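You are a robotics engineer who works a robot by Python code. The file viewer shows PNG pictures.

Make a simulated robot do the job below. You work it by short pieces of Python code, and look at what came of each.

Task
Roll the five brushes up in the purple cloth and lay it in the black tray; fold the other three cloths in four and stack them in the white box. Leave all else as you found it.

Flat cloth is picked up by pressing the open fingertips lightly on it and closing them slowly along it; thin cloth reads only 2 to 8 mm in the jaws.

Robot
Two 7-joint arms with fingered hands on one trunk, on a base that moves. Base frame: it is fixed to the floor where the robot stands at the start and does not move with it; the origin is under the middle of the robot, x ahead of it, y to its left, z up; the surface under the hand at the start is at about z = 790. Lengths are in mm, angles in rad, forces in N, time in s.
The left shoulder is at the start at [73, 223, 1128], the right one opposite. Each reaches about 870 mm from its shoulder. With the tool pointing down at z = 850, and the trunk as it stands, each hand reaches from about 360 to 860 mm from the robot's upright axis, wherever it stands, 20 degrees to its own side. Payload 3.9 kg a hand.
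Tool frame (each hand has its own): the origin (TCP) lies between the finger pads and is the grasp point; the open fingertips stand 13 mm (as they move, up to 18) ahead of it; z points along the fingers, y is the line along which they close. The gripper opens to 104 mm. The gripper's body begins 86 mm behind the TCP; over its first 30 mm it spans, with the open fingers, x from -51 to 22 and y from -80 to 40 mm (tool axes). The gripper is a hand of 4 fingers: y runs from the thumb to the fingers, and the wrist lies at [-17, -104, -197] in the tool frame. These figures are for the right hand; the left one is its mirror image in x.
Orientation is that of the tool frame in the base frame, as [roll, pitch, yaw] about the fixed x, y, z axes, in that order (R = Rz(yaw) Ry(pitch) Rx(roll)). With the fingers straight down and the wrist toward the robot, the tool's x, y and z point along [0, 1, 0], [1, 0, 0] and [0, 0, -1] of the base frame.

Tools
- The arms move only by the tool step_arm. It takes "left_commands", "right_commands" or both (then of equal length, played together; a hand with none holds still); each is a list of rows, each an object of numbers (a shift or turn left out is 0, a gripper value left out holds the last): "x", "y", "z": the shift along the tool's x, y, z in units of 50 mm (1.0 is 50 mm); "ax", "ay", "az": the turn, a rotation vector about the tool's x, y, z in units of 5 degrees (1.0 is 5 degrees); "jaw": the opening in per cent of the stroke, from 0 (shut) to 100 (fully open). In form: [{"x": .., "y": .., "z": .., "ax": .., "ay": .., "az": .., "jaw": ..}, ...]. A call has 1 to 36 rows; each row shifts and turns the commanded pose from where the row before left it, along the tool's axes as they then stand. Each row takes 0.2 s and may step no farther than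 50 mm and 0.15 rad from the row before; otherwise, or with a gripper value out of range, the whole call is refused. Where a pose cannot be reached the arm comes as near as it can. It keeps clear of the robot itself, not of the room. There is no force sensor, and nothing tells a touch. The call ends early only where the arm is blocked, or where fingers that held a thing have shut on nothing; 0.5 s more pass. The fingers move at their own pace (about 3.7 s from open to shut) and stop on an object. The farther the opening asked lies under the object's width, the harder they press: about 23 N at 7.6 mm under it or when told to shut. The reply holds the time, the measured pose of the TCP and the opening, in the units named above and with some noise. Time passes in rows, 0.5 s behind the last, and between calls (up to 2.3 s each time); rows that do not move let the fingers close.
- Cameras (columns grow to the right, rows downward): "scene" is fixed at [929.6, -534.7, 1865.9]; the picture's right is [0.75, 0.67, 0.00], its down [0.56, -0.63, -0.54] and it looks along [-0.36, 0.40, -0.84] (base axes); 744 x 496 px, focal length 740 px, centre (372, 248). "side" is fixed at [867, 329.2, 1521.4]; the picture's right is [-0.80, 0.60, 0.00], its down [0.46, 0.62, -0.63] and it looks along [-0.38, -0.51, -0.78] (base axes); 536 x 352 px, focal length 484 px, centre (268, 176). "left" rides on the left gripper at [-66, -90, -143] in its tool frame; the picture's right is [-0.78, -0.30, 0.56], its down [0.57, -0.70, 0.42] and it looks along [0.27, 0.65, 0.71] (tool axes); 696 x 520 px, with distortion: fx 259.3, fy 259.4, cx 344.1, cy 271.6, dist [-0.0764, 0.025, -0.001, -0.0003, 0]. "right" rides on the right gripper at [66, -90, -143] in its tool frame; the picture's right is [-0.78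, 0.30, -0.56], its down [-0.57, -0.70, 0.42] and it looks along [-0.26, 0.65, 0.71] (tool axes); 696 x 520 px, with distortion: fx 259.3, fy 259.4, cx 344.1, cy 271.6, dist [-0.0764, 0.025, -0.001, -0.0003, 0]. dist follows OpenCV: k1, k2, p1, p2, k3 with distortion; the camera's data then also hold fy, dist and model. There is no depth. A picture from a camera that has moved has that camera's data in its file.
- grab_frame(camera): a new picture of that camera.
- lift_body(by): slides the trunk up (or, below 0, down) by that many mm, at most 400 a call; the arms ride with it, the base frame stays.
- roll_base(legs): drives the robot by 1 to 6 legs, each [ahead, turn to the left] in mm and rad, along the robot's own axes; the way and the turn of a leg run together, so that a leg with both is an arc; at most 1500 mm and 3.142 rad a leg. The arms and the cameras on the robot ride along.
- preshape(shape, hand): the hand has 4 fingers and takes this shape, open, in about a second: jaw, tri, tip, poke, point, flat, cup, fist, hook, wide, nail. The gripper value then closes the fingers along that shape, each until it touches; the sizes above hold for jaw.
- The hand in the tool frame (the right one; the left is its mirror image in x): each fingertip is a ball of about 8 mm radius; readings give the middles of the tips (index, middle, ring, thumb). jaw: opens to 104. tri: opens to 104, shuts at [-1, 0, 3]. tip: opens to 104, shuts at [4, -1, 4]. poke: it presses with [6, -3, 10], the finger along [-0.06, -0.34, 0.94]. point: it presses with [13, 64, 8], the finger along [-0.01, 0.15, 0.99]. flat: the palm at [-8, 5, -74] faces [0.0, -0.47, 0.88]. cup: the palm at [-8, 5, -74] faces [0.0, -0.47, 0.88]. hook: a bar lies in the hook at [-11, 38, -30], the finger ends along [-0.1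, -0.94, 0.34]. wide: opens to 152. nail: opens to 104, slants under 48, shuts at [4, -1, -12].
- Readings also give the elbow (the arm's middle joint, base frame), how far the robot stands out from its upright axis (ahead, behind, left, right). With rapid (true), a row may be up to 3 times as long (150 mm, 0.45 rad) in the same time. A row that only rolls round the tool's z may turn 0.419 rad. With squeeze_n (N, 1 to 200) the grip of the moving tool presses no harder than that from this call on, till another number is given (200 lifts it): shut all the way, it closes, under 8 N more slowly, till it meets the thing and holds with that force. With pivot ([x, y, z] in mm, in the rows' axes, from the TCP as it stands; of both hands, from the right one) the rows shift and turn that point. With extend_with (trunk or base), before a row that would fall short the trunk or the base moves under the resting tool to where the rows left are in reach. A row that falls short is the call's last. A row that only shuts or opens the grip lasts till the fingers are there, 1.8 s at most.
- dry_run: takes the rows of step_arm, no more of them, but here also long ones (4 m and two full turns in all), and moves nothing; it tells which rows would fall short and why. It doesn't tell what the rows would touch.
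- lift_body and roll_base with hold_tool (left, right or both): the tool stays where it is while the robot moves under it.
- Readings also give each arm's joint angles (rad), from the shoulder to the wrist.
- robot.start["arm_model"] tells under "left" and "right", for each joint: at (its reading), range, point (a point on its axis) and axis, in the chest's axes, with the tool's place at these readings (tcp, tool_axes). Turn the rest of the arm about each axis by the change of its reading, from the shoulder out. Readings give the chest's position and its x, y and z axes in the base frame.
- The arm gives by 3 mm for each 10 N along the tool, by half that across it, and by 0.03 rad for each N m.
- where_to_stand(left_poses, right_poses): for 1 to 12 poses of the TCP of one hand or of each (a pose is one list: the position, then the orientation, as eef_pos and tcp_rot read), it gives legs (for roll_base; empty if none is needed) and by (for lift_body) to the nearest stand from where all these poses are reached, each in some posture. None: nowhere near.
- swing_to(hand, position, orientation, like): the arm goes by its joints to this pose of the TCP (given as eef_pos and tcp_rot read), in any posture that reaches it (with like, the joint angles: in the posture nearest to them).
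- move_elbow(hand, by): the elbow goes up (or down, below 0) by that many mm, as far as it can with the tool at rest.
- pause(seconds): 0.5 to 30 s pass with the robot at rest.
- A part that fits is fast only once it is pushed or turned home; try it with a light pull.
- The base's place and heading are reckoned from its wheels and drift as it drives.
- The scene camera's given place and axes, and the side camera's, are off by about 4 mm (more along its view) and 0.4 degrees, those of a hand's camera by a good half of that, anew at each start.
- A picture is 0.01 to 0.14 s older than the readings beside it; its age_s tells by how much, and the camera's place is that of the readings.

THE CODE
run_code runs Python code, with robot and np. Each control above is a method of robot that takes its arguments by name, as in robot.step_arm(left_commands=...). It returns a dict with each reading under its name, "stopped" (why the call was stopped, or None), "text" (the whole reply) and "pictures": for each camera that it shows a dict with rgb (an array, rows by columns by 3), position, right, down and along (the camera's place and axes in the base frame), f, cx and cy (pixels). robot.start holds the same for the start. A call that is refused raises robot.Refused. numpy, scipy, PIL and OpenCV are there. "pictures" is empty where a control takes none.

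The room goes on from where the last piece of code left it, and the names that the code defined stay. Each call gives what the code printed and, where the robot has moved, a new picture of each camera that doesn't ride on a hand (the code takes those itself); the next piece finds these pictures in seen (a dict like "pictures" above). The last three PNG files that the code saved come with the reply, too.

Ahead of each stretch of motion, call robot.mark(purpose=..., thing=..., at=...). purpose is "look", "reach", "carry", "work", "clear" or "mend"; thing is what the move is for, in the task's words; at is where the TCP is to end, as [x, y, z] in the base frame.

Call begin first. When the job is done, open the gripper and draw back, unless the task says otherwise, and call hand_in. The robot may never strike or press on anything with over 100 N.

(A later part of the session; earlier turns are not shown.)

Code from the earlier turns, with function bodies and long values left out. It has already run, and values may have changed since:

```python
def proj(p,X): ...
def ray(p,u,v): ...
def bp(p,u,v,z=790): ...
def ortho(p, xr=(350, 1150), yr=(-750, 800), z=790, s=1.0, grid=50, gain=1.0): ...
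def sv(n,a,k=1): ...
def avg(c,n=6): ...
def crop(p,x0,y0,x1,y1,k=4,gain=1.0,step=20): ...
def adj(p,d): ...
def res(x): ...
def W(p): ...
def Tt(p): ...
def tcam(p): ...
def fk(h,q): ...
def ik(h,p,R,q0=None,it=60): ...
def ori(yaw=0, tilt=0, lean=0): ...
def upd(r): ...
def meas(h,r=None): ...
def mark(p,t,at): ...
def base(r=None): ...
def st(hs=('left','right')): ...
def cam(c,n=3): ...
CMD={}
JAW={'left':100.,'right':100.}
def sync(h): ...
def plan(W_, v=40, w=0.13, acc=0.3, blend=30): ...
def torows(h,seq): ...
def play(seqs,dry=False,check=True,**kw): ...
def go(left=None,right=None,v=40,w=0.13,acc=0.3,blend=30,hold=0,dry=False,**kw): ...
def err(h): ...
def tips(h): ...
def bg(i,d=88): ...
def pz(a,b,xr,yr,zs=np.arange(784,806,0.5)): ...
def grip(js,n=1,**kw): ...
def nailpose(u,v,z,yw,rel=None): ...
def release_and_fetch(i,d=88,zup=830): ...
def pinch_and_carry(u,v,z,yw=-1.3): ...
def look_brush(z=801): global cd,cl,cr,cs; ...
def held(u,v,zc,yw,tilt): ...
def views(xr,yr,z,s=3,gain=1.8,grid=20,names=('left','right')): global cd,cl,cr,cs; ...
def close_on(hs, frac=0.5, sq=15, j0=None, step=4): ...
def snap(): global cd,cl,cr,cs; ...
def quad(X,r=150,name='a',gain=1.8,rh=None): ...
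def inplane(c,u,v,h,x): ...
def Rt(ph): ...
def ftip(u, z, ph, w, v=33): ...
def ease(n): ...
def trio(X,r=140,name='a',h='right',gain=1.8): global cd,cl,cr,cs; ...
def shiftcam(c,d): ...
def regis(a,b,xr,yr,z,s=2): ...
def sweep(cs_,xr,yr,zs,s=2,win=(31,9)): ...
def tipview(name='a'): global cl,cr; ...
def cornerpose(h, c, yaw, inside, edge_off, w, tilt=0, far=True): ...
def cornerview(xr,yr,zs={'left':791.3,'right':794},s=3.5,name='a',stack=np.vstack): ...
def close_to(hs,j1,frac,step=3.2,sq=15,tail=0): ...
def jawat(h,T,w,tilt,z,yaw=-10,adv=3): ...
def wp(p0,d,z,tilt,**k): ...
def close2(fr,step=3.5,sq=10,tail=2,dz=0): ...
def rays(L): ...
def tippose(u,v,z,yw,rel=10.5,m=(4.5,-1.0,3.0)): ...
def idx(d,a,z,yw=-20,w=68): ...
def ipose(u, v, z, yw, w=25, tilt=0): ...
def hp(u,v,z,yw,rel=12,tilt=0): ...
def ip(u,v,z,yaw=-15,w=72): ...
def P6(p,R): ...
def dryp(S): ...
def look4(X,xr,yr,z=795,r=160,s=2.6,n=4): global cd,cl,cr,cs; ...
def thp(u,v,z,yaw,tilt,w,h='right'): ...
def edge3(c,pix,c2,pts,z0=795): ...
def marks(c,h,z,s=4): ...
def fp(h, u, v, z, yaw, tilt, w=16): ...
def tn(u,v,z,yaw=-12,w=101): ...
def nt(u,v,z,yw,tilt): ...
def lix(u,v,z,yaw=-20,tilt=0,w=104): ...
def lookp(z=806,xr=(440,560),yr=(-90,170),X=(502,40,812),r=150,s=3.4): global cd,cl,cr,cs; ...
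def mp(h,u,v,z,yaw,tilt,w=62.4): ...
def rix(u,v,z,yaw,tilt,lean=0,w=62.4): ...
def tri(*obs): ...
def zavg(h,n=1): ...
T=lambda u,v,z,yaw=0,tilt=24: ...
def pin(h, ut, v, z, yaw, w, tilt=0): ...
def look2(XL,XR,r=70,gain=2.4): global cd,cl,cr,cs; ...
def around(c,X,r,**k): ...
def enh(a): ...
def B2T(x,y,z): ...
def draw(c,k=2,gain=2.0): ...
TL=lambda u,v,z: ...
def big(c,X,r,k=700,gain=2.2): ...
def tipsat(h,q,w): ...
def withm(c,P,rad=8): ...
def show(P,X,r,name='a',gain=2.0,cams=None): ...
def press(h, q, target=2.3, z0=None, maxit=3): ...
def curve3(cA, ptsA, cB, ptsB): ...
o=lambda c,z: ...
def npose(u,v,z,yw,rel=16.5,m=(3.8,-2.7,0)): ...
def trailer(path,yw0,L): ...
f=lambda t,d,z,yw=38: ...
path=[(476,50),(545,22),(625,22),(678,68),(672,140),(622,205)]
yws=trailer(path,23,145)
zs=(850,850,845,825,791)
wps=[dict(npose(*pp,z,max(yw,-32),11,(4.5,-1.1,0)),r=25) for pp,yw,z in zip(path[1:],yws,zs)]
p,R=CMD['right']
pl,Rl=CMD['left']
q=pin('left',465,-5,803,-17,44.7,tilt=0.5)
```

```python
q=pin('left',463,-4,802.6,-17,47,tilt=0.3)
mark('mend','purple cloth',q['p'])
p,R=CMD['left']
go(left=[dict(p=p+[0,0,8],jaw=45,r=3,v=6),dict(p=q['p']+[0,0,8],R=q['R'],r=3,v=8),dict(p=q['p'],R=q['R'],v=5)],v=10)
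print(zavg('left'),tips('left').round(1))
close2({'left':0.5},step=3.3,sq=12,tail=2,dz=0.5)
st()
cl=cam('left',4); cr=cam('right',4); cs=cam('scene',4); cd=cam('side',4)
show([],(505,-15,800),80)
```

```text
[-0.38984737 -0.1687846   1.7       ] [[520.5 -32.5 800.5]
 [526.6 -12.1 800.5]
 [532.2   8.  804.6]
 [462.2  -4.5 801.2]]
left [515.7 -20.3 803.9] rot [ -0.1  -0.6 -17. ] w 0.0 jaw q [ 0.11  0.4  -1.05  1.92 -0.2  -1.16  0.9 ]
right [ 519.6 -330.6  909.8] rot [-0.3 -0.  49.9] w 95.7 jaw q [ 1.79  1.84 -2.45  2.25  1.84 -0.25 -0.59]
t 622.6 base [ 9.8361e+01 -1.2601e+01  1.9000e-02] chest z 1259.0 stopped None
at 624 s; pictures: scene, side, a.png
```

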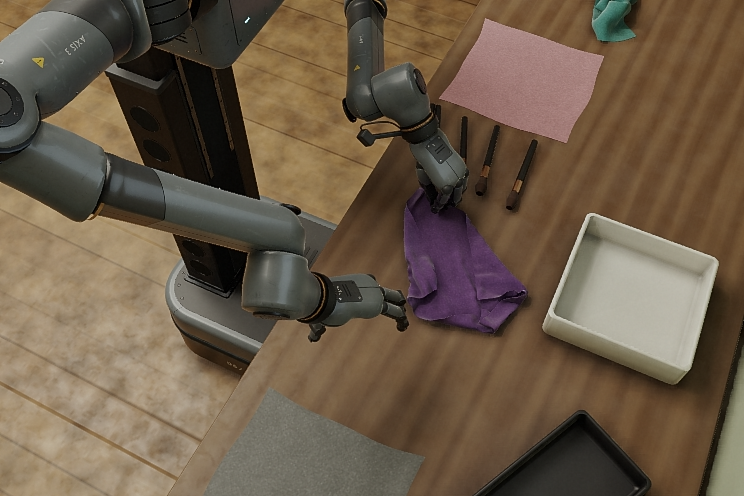

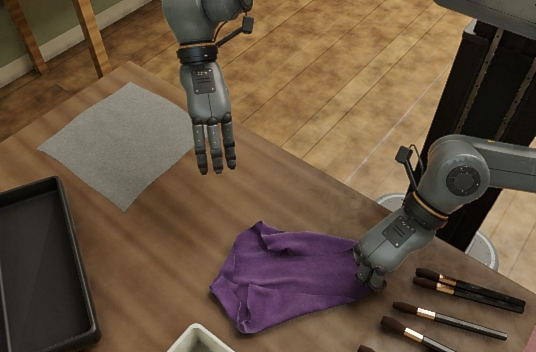

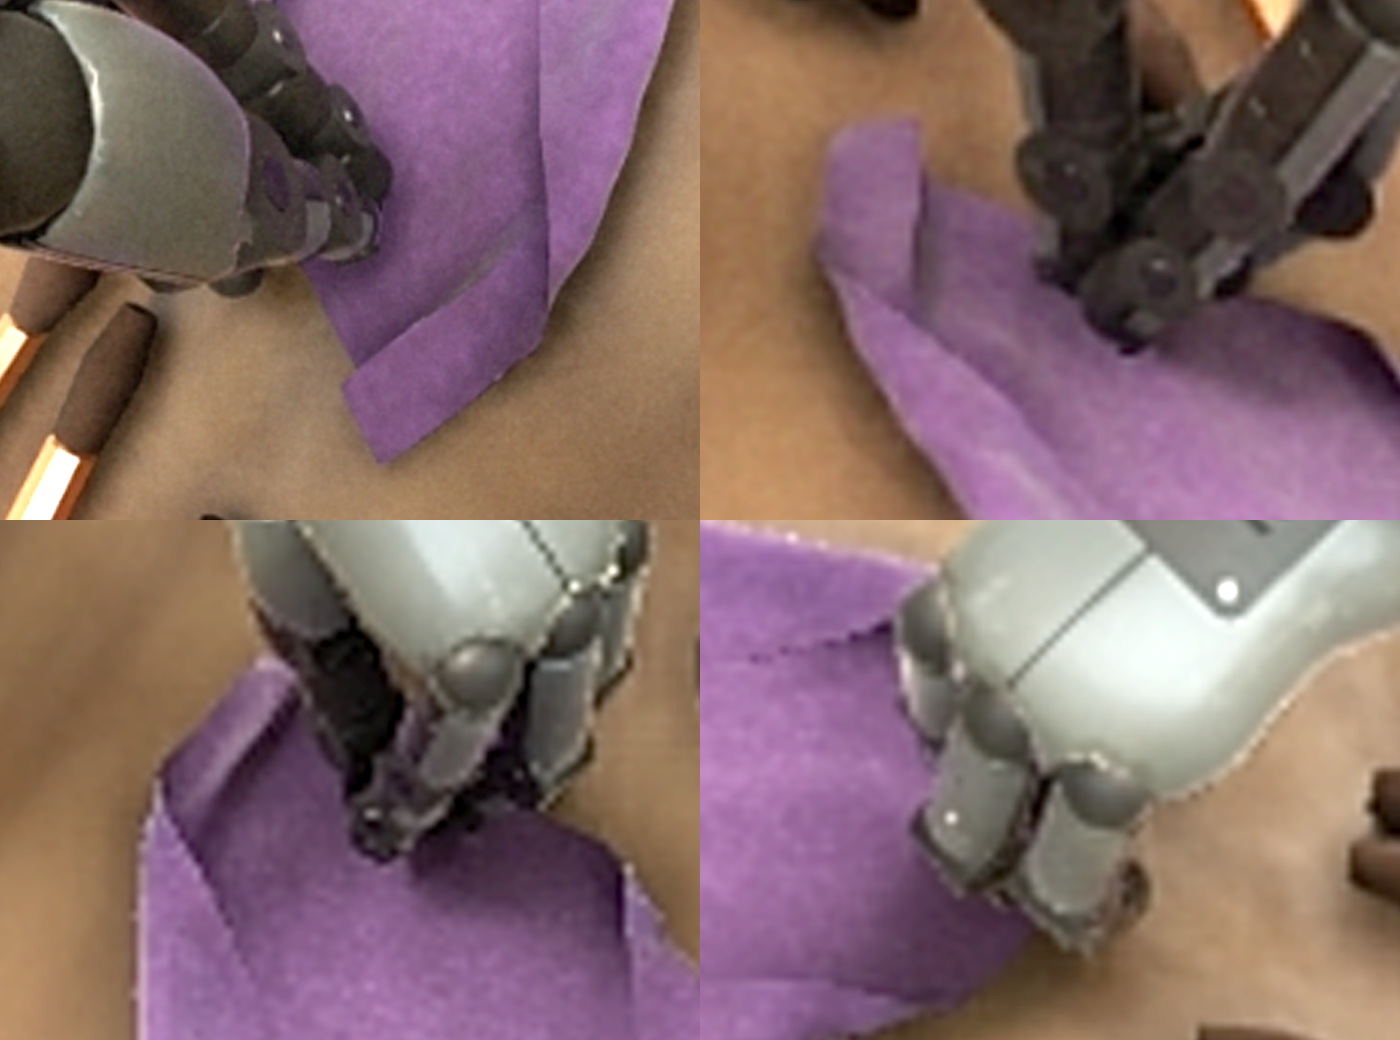

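```python
print(bp(cl,*proj(cl,np.array([[463,3,795.]]))[0],795))
sv('c',np.hstack([ortho(c,(430,560),(-80,40),795,5,gain=2.6,grid=10) for c in (cl,cs)]))
```

```text
[463.00175594   3.01693982 795.        ]
at 624 s; pictures: c.png
```

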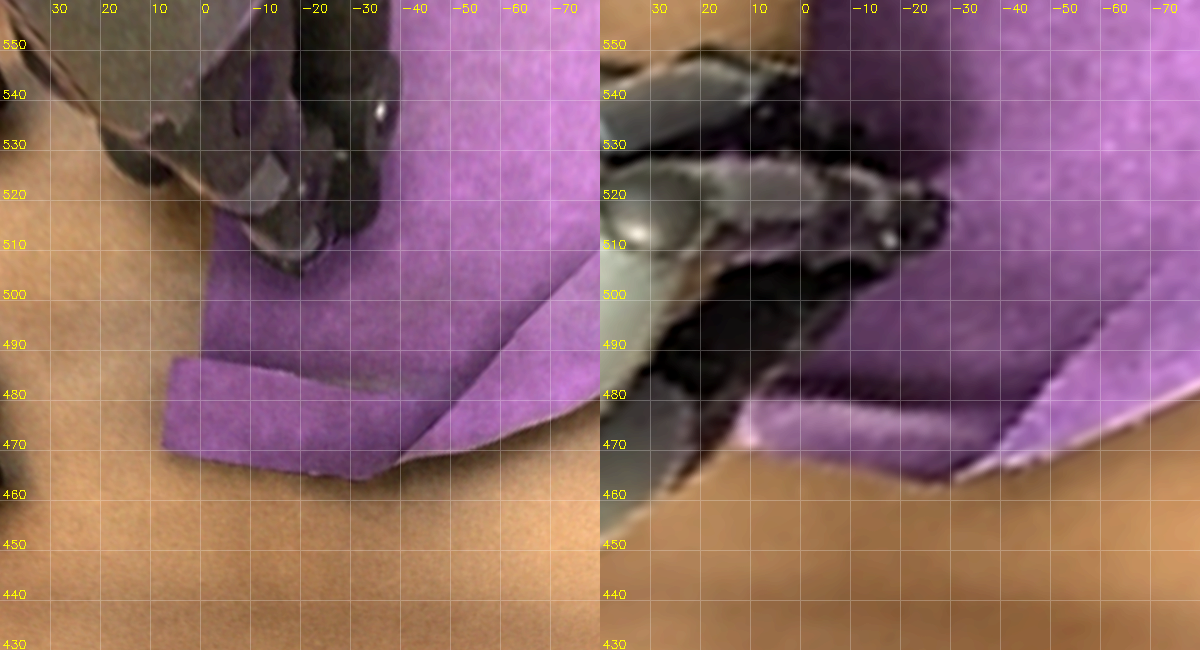

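```python
q=pin('left',458,-9,801.5,-10,44.7,tilt=1.2)
mark('mend','purple cloth',q['p'])
p,R=CMD['left']
go(left=[dict(p=p+[0,0,18],jaw=43,r=6,v=8),dict(p=q['p']+[0,0,18],R=q['R'],r=6,v=10),dict(p=q['p'],R=q['R'],v=6)],v=12)
press('left',q,target=3.3); print(tips('left').round(1))
close2({'left':0.4},step=3.3,sq=12,tail=2,dz=0.3)
st(); print(zavg('left'))
cl=cam('left',4); cr=cam('right',4); cs=cam('scene',4); cd=cam('side',4)
show([],(505,-15,800),80)
```

```text
left z 800.2 err [-0.5 -1.   3.1]
[[515.8 -30.9 800.2]
 [519.6  -9.9 799.6]
 [524.   11.1 803.8]
 [458.1 -10.1 799.5]]
left [506.  -18.3 802.6] rot [-0.2 -1.2 -9.9] w 6.6 jaw q [ 0.06  0.37 -1.06  1.91 -0.32 -1.22  1.01]
right [ 519.8 -330.3  910. ] rot [-0.3 -0.  49.9] w 95.7 jaw q [ 1.79  1.84 -2.45  2.25  1.83 -0.25 -0.58]
t 629.7 base [ 9.8457e+01 -1.2628e+01  1.9000e-02] chest z 1258.6 stopped None
[ 0.01567778 -0.80755665  2.1       ]
at 631 s; pictures: scene, side, a.png
```

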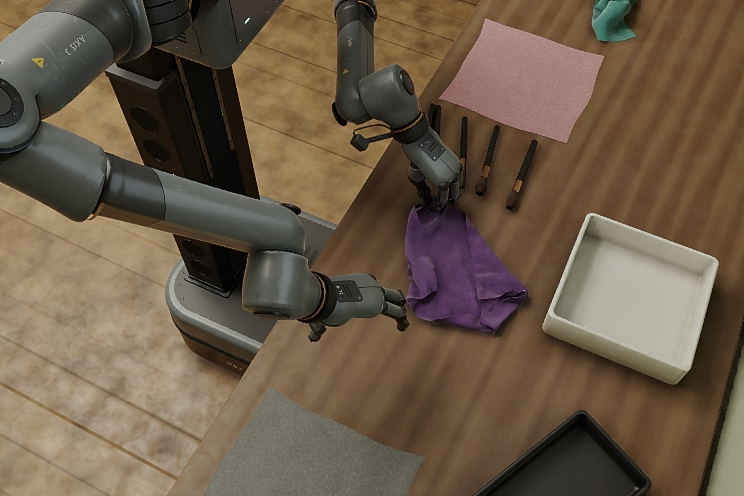

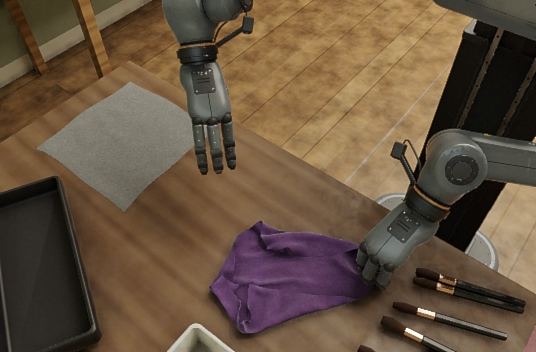

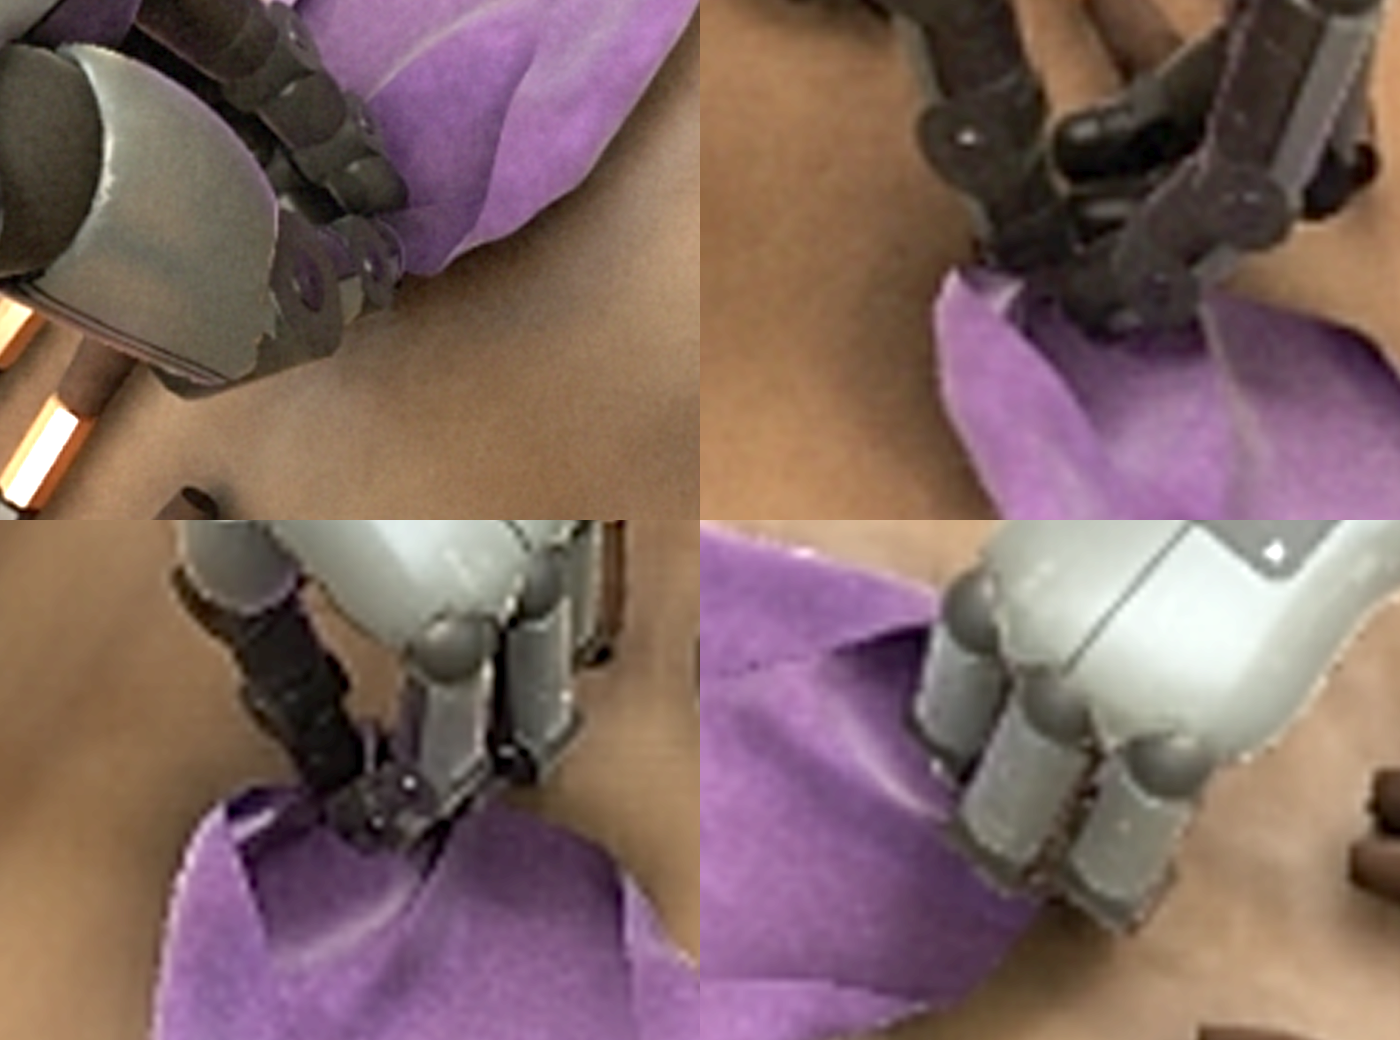

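```python
print(robot.start['chest position'])
p,R=CMD['left']
wl=[dict(p=p+[2,-3,35],r=15,v=14),dict(p=[560,-75,960],R=ori(-20,12),r=60),dict(p=[620,-110,1165],R=ori(-30,35))]
pr,Rr=CMD['right']
wr=[dict(p=pr+[0,-2,1],jaw=50),dict(p=[520,-350,920],R=ori(52,10)),dict(p=[520,-360,950],R=ori(55,35))]
mark('mend','purple cloth',[620,-110,1165])
if go(left=wl,right=wr,v=30,dry=True):
    go(left=wl,right=wr,v=30); st()
    cl=cam('left',3); cr=cam('right',3); cs=cam('scene',3); cd=cam('side',3)
    show([],(620,-110,980),280)
```

```text
[0.1, 0.0, 1127.9]
DRY 17 rows: every row is in reach
left [ 619.7 -110.5 1166.8] rot [ -0.4 -35.1 -29.9] w 1.8 jaw q [ 0.6   0.21 -0.8   2.17 -0.07 -1.28  0.66]
right [ 520.1 -360.3  950.8] rot [ -0.3 -34.9  54.9] w 52.1 jaw q [-0.55  1.07  0.34  1.92  2.35 -0.95 -1.43]
t 637.4 base [ 9.8361e+01 -1.2601e+01  1.9000e-02] chest z 1258.1 stopped None
at 638 s; pictures: scene, side, a.png
```

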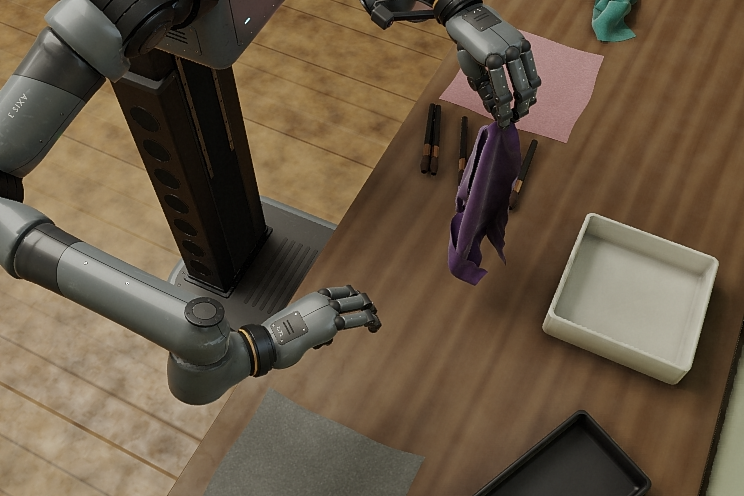

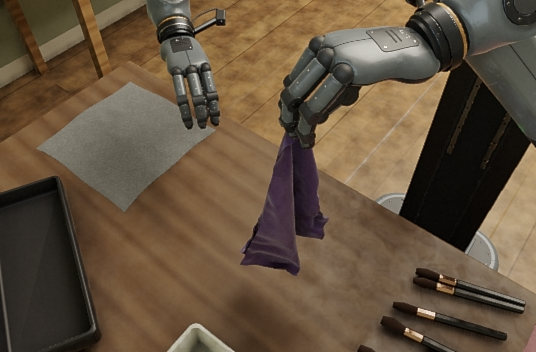

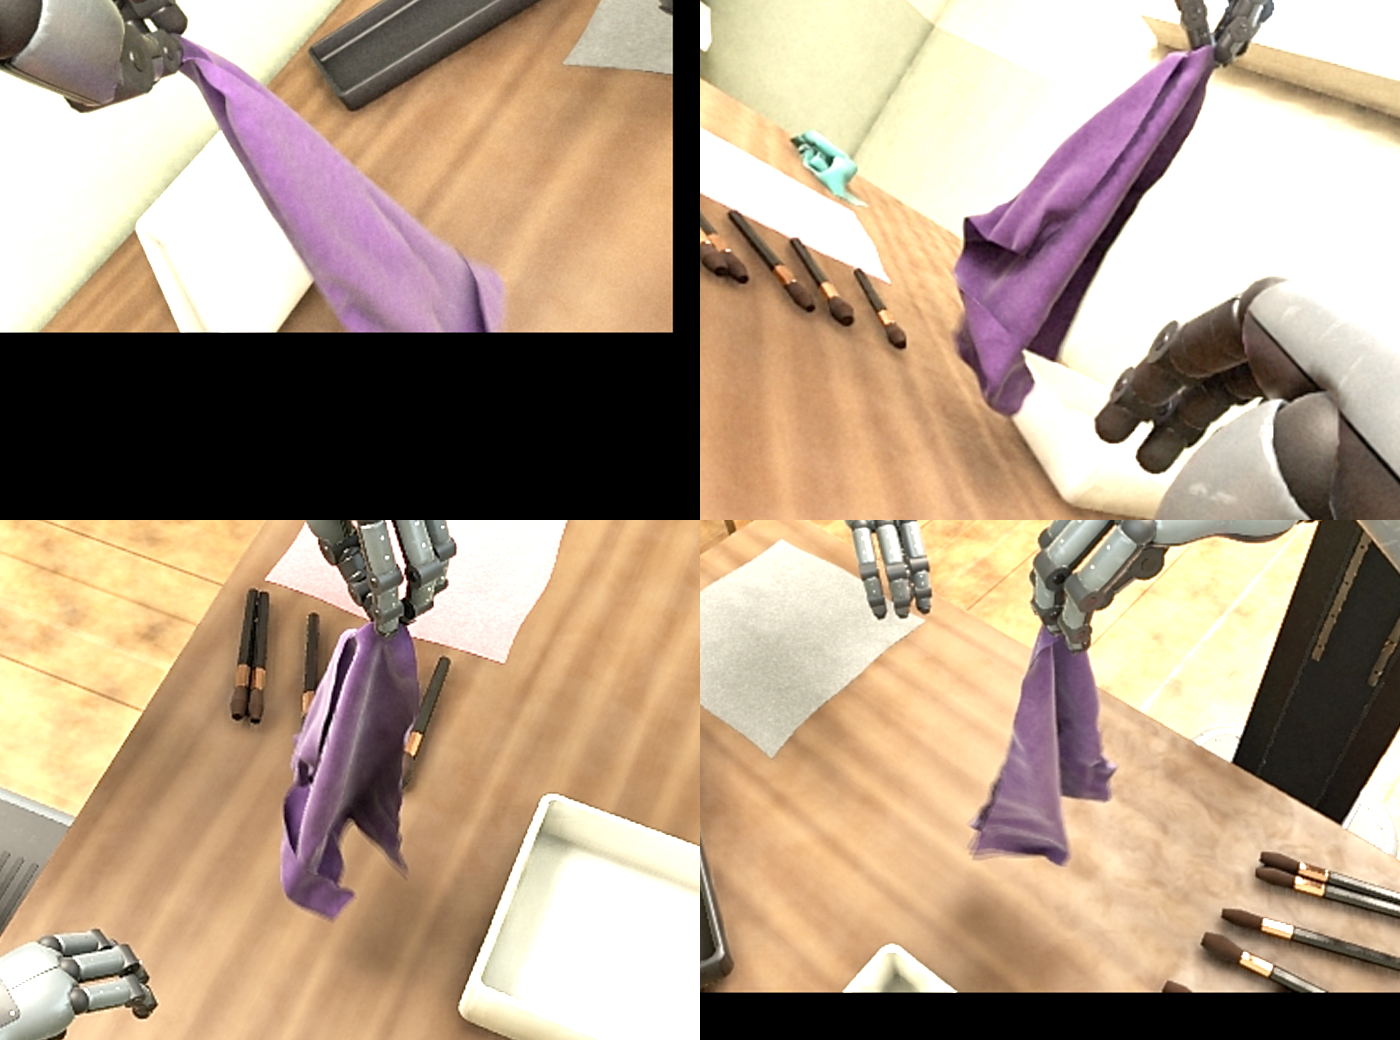

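```python
cl=cam('left',6); cr=cam('right',6); cs=cam('scene',6); cd=cam('side',6)
st()
quad(np.array([615,-115,930.]),r=170,name='a',gain=2.6,rh=170)
sv('b',crop(cr,130,0,330,260,k=4,gain=2.8))
```

```text
left [ 619.7 -110.5 1166.8] rot [ -0.4 -35.1 -29.9] w 1.8 jaw q [ 0.6   0.21 -0.8   2.17 -0.07 -1.28  0.66]
right [ 520.1 -360.3  950.8] rot [ -0.3 -34.9  54.9] w 52.1 jaw q [-0.55  1.07  0.34  1.92  2.35 -0.95 -1.43]
t 637.4 base [ 9.8361e+01 -1.2601e+01  1.9000e-02] chest z 1258.1 stopped None
at 642 s; pictures: a.png, b.png
```

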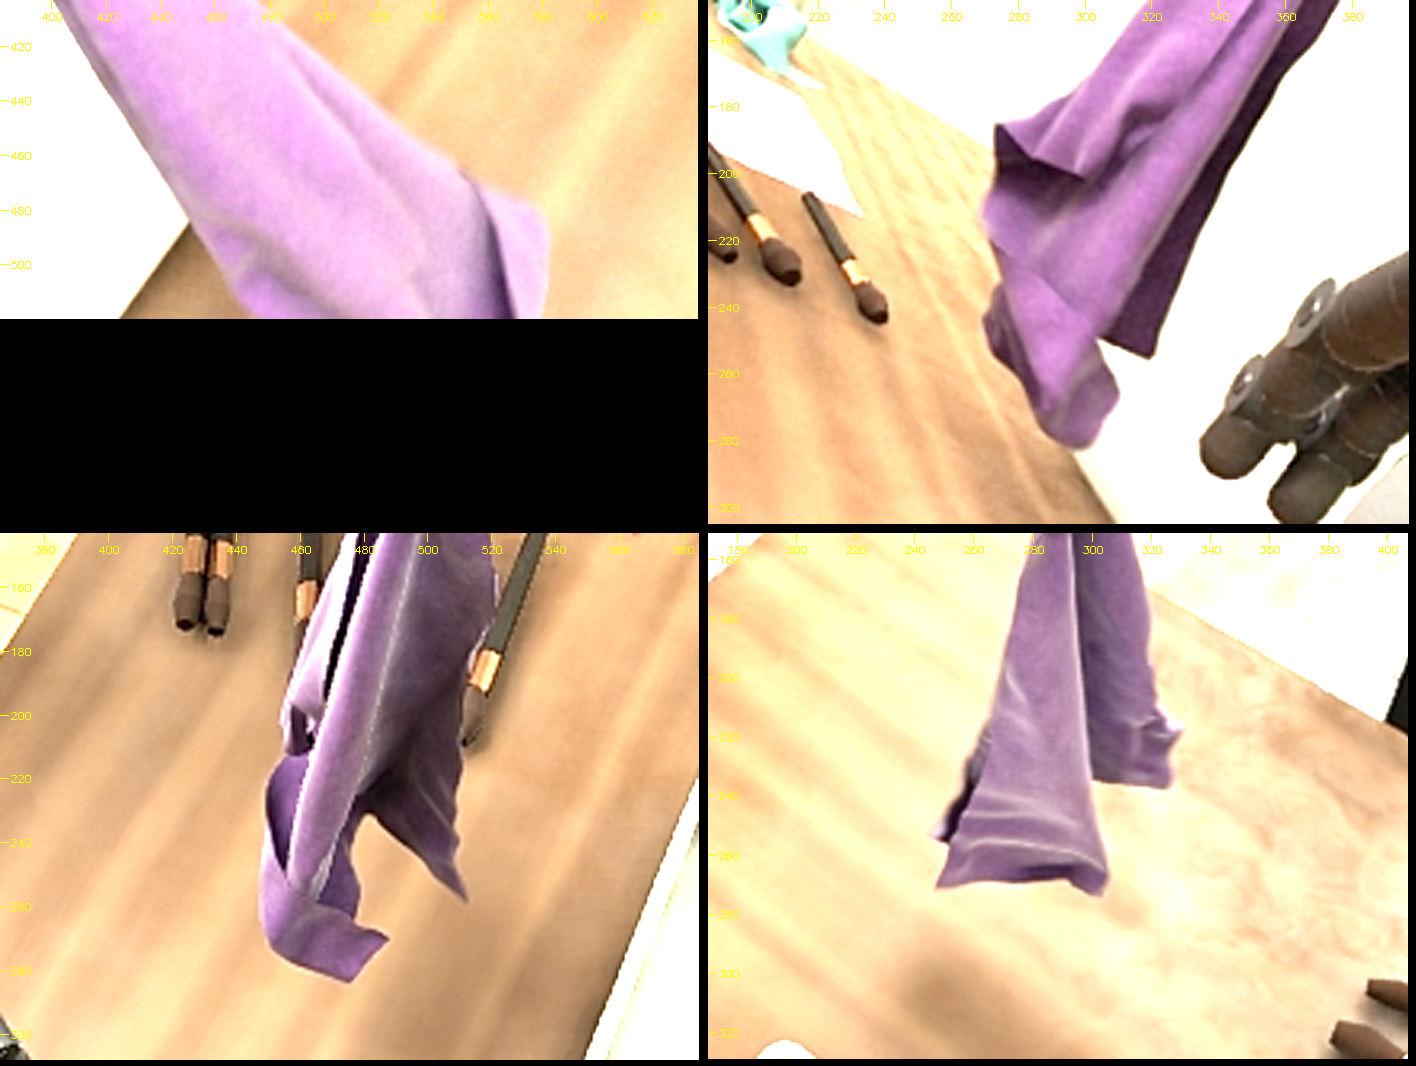

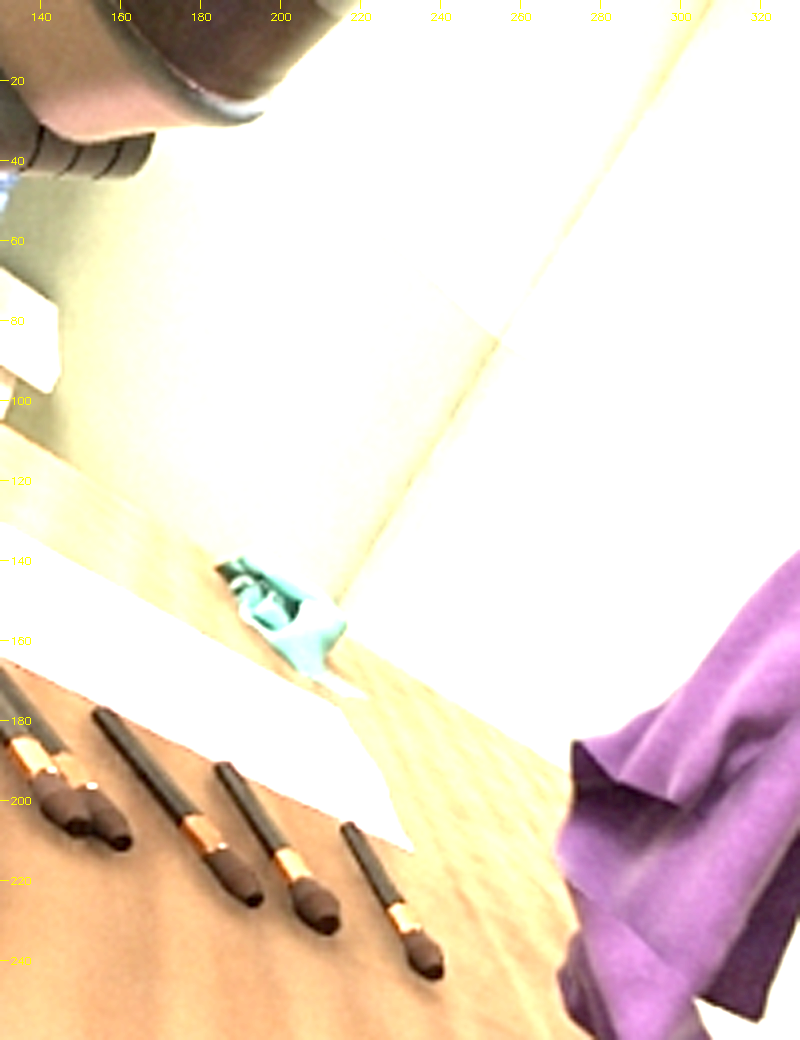

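```python
def ep(cA,pa,cB,zs=(850,1000)):
    # epipolar segment of a pixel in another camera
    c0=np.array(cA['position']); X=bp(cA,pa[0],pa[1],800.); d=(X-c0)/np.linalg.norm(X-c0)
    return d
print('A',tri((cs,512.5,258.5),(cd,248,271),(cr,320,255)))
print('A2',tri((cs,512.5,258.5),(cd,304,273)))
print('B',tri((cd,330,218),(cr,273,185)))
print('B',tri((cd,330,218),(cr,273,185),(cs,454,199)))
print('B2',tri((cd,326,237),(cr,269,212)))
print('C',tri((cs,487,270),(cr,310,266)),tri((cs,476,283),(cr,298,282)),tri((cs,476,283),(cd,245,253)))
print('D',tri((cr,300,201),(cs,465,207)))
```

```text
A (array([ 682.9, -134.9,  915.2]), [1.8, 1.2, 0.8])
A2 (array([652.2, -91.7, 877.8]), [33.2, 33.2])
B (array([566.9, -80.5, 963.3]), [0.1, 0.1])
B (array([564.9, -88.9, 957.1]), [6.7, 7.7, 11.3])
B2 (array([580.8, -80.4, 926.7]), [6.1, 6.1])
C (array([ 655.4, -160.8,  898.9]), [0.8, 0.8]) (array([ 645.7, -172.5,  870.4]), [1.1, 1.1]) (array([ 645.3, -174.3,  872.5]), [1.2, 1.2])
D (array([ 594.2, -119.8,  971.8]), [0.8, 0.8])
at 642 s; pictures: none, as the robot has not moved
```

```python
def plane(c,p1,p2):
    c0=np.array(c['position']); a=bp(c,*p1,700.)-c0; b=bp(c,*p2,700.)-c0; n=np.cross(a,b); return n/np.linalg.norm(n)
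def ray(c,p):
    c0=np.array(c['position']); a=bp(c,*p,c0[2]-300.)-c0; return a/np.linalg.norm(a)
n1=plane(cs,(512.5,258.5),(482,230)); n2=plane(cd,(248,271),(290,268)); n3=plane(cr,(320,255),(304,249))
for a,b in ((n1,n2),(n1,n3),(n2,n3)):
    d=np.cross(a,b); print((d/np.linalg.norm(d)).round(2))
def curve4(cA,ptsA,cB,ptsB,zr=(850,1170)):
    B=np.array(ptsB,float); Bs=np.vstack([np.linspace(B[i],B[i+1],40) for i in range(len(B)-1)]); out=[]
    for a in ptsA:
        zs=np.arange(*zr,0.5); X=np.array([bp(cA,a[0],a[1],z) for z in zs]); uv=proj(cB,X)
        d=np.linalg.norm(uv[:,None]-Bs[None],axis=2).min(1); i=np.nanargmin(d); out.append(np.r_[X[i],d[i]])
    return np.array(out).round(1)
np.set_printoptions(suppress=True)
print(curve4(cs,[(509,245),(509,235),(510,215),(514,195)],cr,[(320,255),(326,230),(335,205),(348,183),(362,165),(376,147)]))
print(curve4(cs,[(503,250),(493,241),(483,231)],cd,[(248,271),(270,268),(292,267),(304,273)]))
```

```text
Traceback (most recent call last):
  File "code206", line 5, in <module>
    n1=plane(cs,(512.5,258.5),(482,230)); n2=plane(cd,(248,271),(290,268)); n3=plane(cr,(320,255),(304,249))
  File "code206", line 2, in plane
    c0=np.array(c['position']); a=bp(c,*p1,700.)-c0; b=bp(c,*p2,700.)-c0; n=np.cross(a,b); return n/np.linalg.norm(n)
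                                  ~~^^^^^^^^^^^^
  File "code2", line 22, in bp
    d=ray(p,u,v); return p['position']+d*(z-p['position'][2])/d[2]
TypeError: ray() takes 2 positional arguments but 3 were given
at 642 s; pictures: none, as the robot has not moved
```

```python
import linecache,re
src=''.join(linecache.getlines('code2'))
m=re.search(r'def ray\(.*?(?=\ndef )',src,re.S); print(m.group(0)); exec(m.group(0))
allsrc={i:''.join(linecache.getlines('code%d'%i)) for i in range(1,206)}
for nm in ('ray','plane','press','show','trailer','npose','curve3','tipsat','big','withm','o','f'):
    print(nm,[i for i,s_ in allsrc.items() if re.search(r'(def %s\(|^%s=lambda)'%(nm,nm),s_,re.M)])
print(bp(cs,512.5,258.5,915.))
```

```text
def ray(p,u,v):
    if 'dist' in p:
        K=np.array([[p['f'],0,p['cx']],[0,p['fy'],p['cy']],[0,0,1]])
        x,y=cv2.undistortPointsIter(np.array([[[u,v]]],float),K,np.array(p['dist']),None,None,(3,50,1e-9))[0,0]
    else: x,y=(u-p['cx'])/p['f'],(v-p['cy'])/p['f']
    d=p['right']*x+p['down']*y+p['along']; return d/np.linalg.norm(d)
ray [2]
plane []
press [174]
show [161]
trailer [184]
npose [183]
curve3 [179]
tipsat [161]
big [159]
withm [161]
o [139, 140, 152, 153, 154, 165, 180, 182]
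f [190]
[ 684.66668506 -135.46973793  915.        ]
at 642 s; pictures: none, as the robot has not moved
```

```python
n1=plane(cs,(512.5,258.5),(482,230)); n2=plane(cd,(248,271),(290,268)); n3=plane(cr,(320,255),(304,249))
for a,b in ((n1,n2),(n1,n3),(n2,n3)):
    d=np.cross(a,b); print((d/np.linalg.norm(d)).round(2))
def curve4(cA,ptsA,cB,ptsB,zr=(850,1170)):
    B=np.array(ptsB,float); Bs=np.vstack([np.linspace(B[i],B[i+1],40) for i in range(len(B)-1)]); out=[]
    for a in ptsA:
        zs=np.arange(*zr,0.5); X=np.array([bp(cA,a[0],a[1],z) for z in zs]); uv=proj(cB,X)
        d=np.linalg.norm(uv[:,None]-Bs[None],axis=2).min(1); i=np.nanargmin(d); out.append(np.r_[X[i],d[i]])
    return np.array(out).round(1)
np.set_printoptions(suppress=True)
print(curve4(cs,[(509,245),(509,235),(510,215),(514,195)],cr,[(320,255),(326,230),(335,205),(348,183),(362,165),(376,147)]))
print(curve4(cs,[(503,250),(493,241),(483,231)],cd,[(248,271),(270,268),(292,267),(304,273)]))
```

```text
[-0.76  0.56 -0.33]
[ 0.79 -0.54  0.28]
[ 0.76 -0.58  0.3 ]
[[ 673.2 -129.5  936.5    0.2]
 [ 668.4 -124.   953.     0.2]
 [ 660.7 -114.9  988.     0.2]
 [ 657.6 -107.3 1025.5    0.1]]
[[ 665.8 -124.2  910.     0.2]
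 [ 645.  -109.5  901.     0.1]
 [ 621.5  -86.1  882.5    0.1]]
at 642 s; pictures: none, as the robot has not moved
```

```python
for ln in (-35,35):
    print(ln,ori(54,0,ln)[:,2].round(2))
G=np.array([657,-118,922.])
for ln in (25,35):
    Rg=ori(54,0,ln)
    if Rg[1,2]<0: Rg=ori(54,0,-ln)
    print(ln,Rg[:,2].round(2))
    go(right=[dict(p=[640,-270,1000],R=ori(54,10,0)@np.eye(3),r=50,jaw=30),dict(p=G-75*Rg[:,2],R=Rg,r=20),dict(p=G,R=Rg)],v=35,dry=True)
```

```text
-35 [ 0.46 -0.34 -0.82]
35 [-0.46  0.34 -0.82]
25 [-0.34  0.25 -0.91]
DRY 14 rows: every row is in reach
35 [-0.46  0.34 -0.82]
DRY 14 rows: every row is in reach
at 642 s; pictures: scene, side
```

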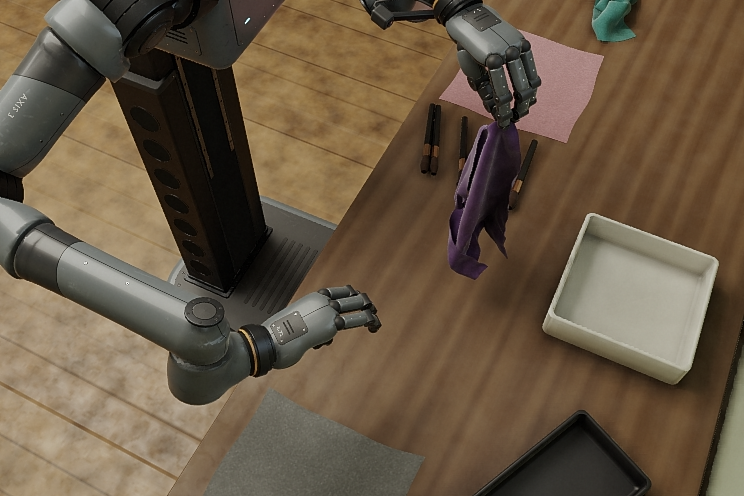

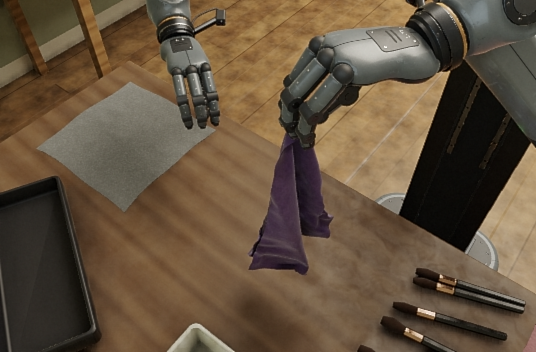

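```python
Rg=ori(54,0,35)
mark('mend','purple cloth',G-80*Rg[:,2])
go(right=[dict(p=[640,-270,1000],R=ori(54,10,15),r=60,jaw=30),dict(p=G-80*Rg[:,2],R=Rg)],v=35); st()
cl=cam('left',2); cr=cam('right',2); cs=cam('scene',2); cd=cam('side',2)
quad(np.array([660,-125,925.]),r=90,name='a',gain=2.6,rh=90)
```

```text
left [ 619.9 -110.4 1166.3] rot [ -0.4 -35.1 -29.9] w 1.8 jaw q [ 0.59  0.21 -0.8   2.17 -0.07 -1.27  0.66]
right [ 694.8 -145.1  987.8] rot [34.9  0.1 53.8] w 33.0 jaw q [ 0.85  0.85 -0.68  1.33  1.92 -1.29 -0.32]
t 644.7 base [ 98.361 -12.601   0.019] chest z 1259.3 stopped None
at 645 s; pictures: scene, side, a.png
```

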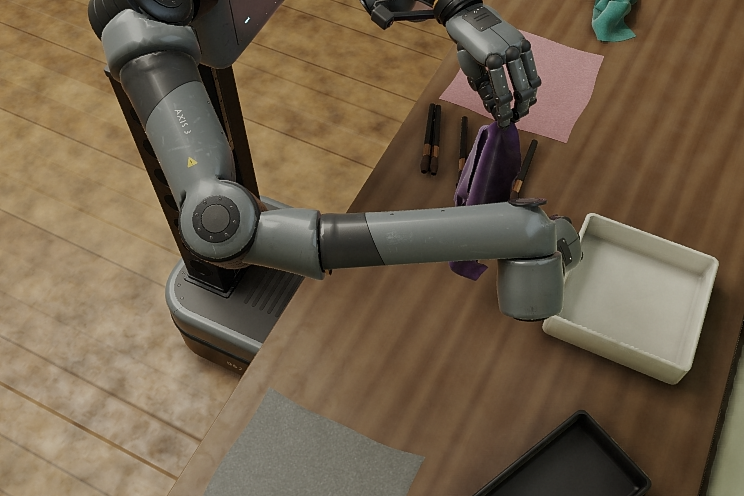

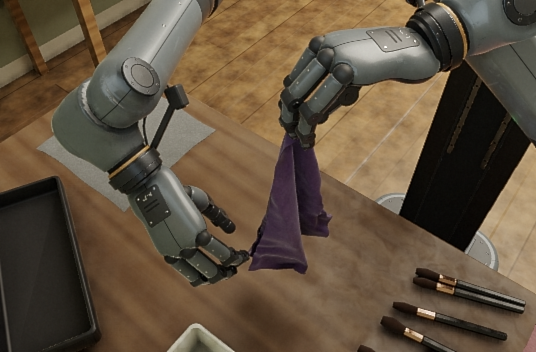

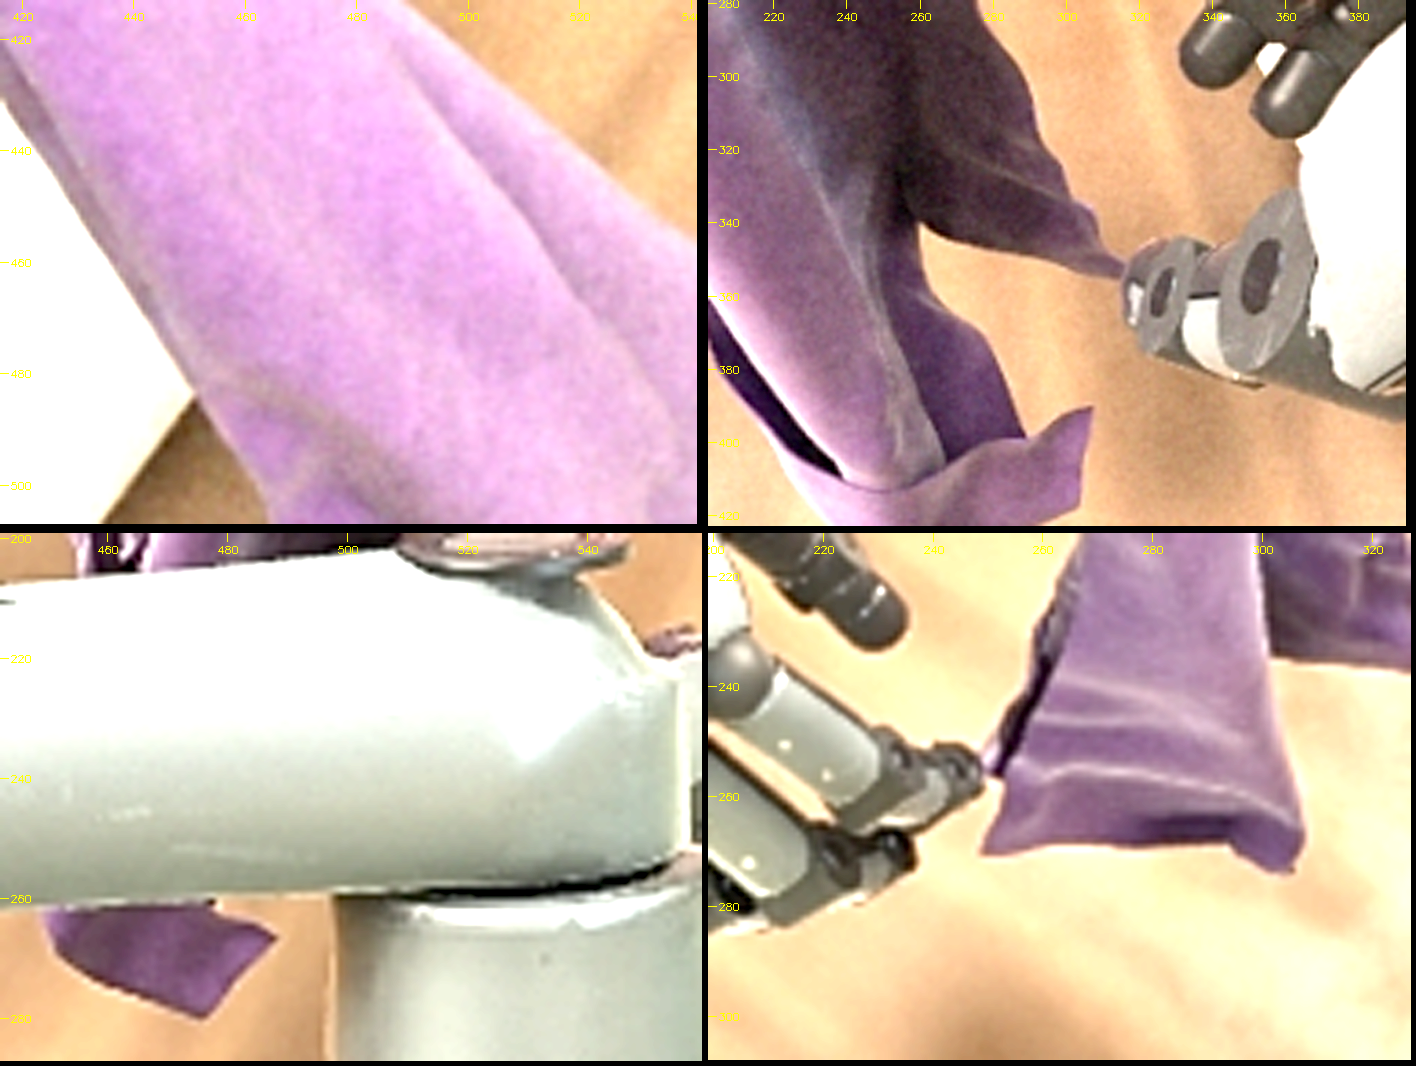

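```python
A,_=tri((cr,319,355),(cd,249,270.5)); print(A,_)
E=curve4(cr,[(295,350),(275,345)],cd,[(249,270.5),(275,269),(295,268),(305,274)]); print(E)
V=curve4(cr,[(307,336),(293,318),(289,298)],cd,[(249,270.5),(254,253),(260,238),(267,215),(270,195)]); print(V)
G=A+np.array([-24,17,7]); print(G)
show(tipsat('right',dict(p=G,R=Rg),31),G,80,gain=2.6)
```

```text
[ 679.3 -132.4  918.6] [2.4, 2.4]
[[ 657.3 -114.5  909.     0.2]
 [ 639.1  -99.3  902.     0.1]]
[[ 669.9 -131.3  959.     0.1]
 [ 662.7 -128.2  984.     0.2]
 [ 663.3 -124.5 1003.     0.1]]
[ 655.3 -115.4  925.6]
at 645 s; pictures: a.png
```

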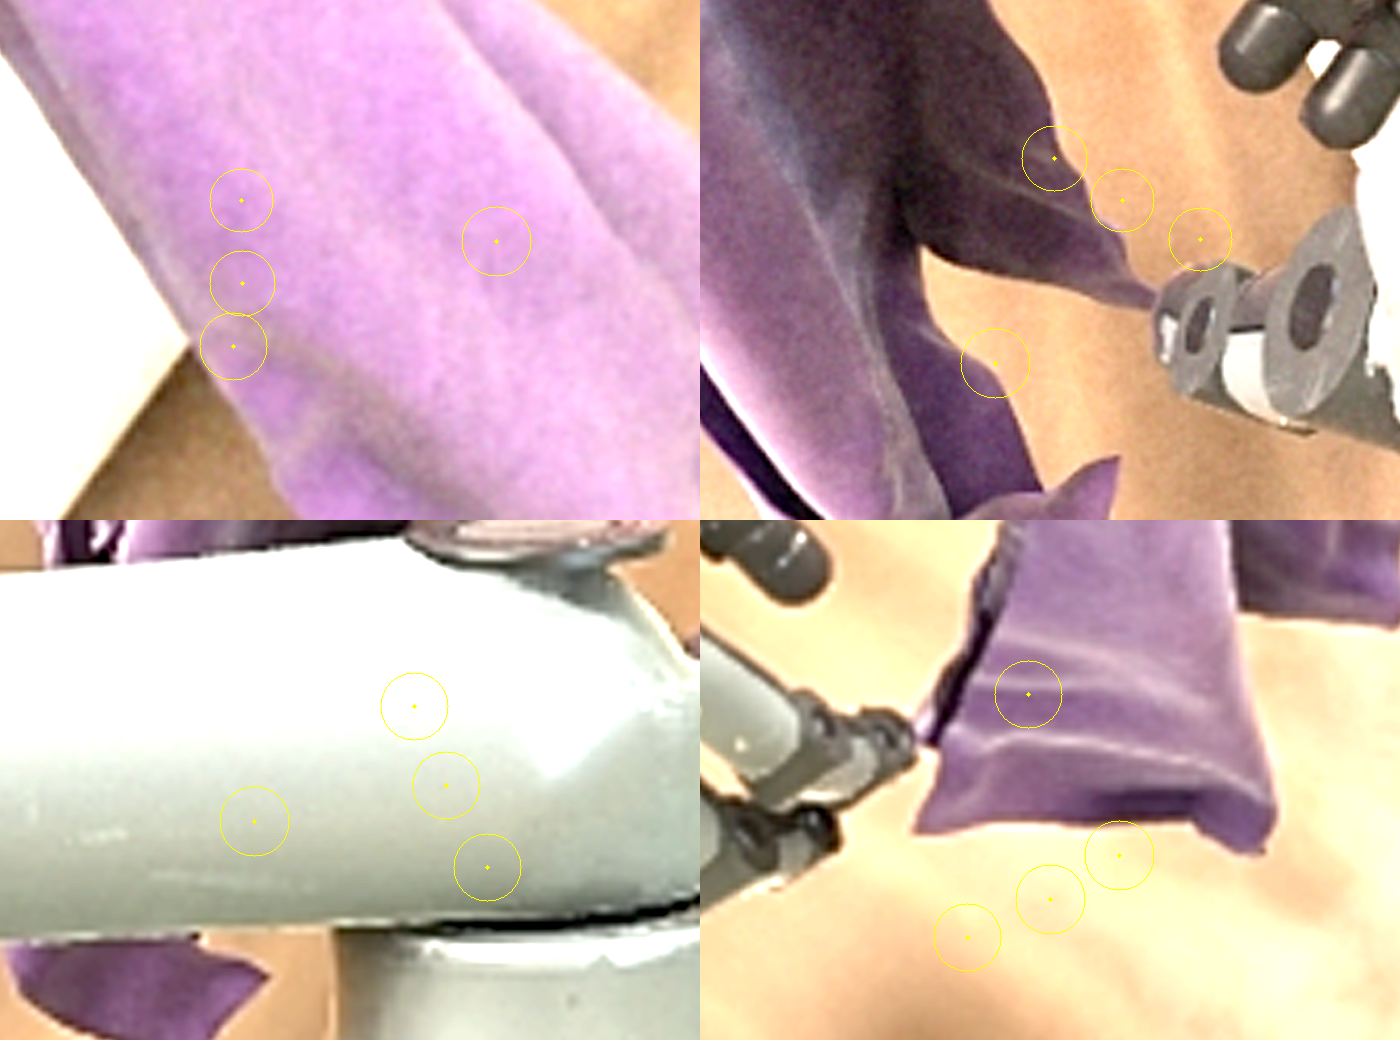

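```python
G=np.array([658,-119,931.])
mark('mend','purple cloth',G)
go(right=[dict(p=G,R=Rg)],v=16)
grip({'right':0},1,squeeze_n=12)
st()
cl=cam('left',2); cr=cam('right',2); cs=cam('scene',2); cd=cam('side',2)
show([],G,90,gain=2.6)
```

```text
left [ 619.7 -110.5 1166.3] rot [ -0.4 -35.1 -29.9] w 1.8 jaw q [ 0.59  0.21 -0.8   2.17 -0.07 -1.27  0.66]
right [ 658.9 -119.3  931.1] rot [34.8 -0.1 53.7] w 0.0 jaw q [ 0.72  0.84 -0.72  1.46  1.85 -1.16 -0.3 ]
t 649.8 base [ 98.361 -12.601   0.019] chest z 1259.3 stopped None
at 650 s; pictures: scene, side, a.png
```

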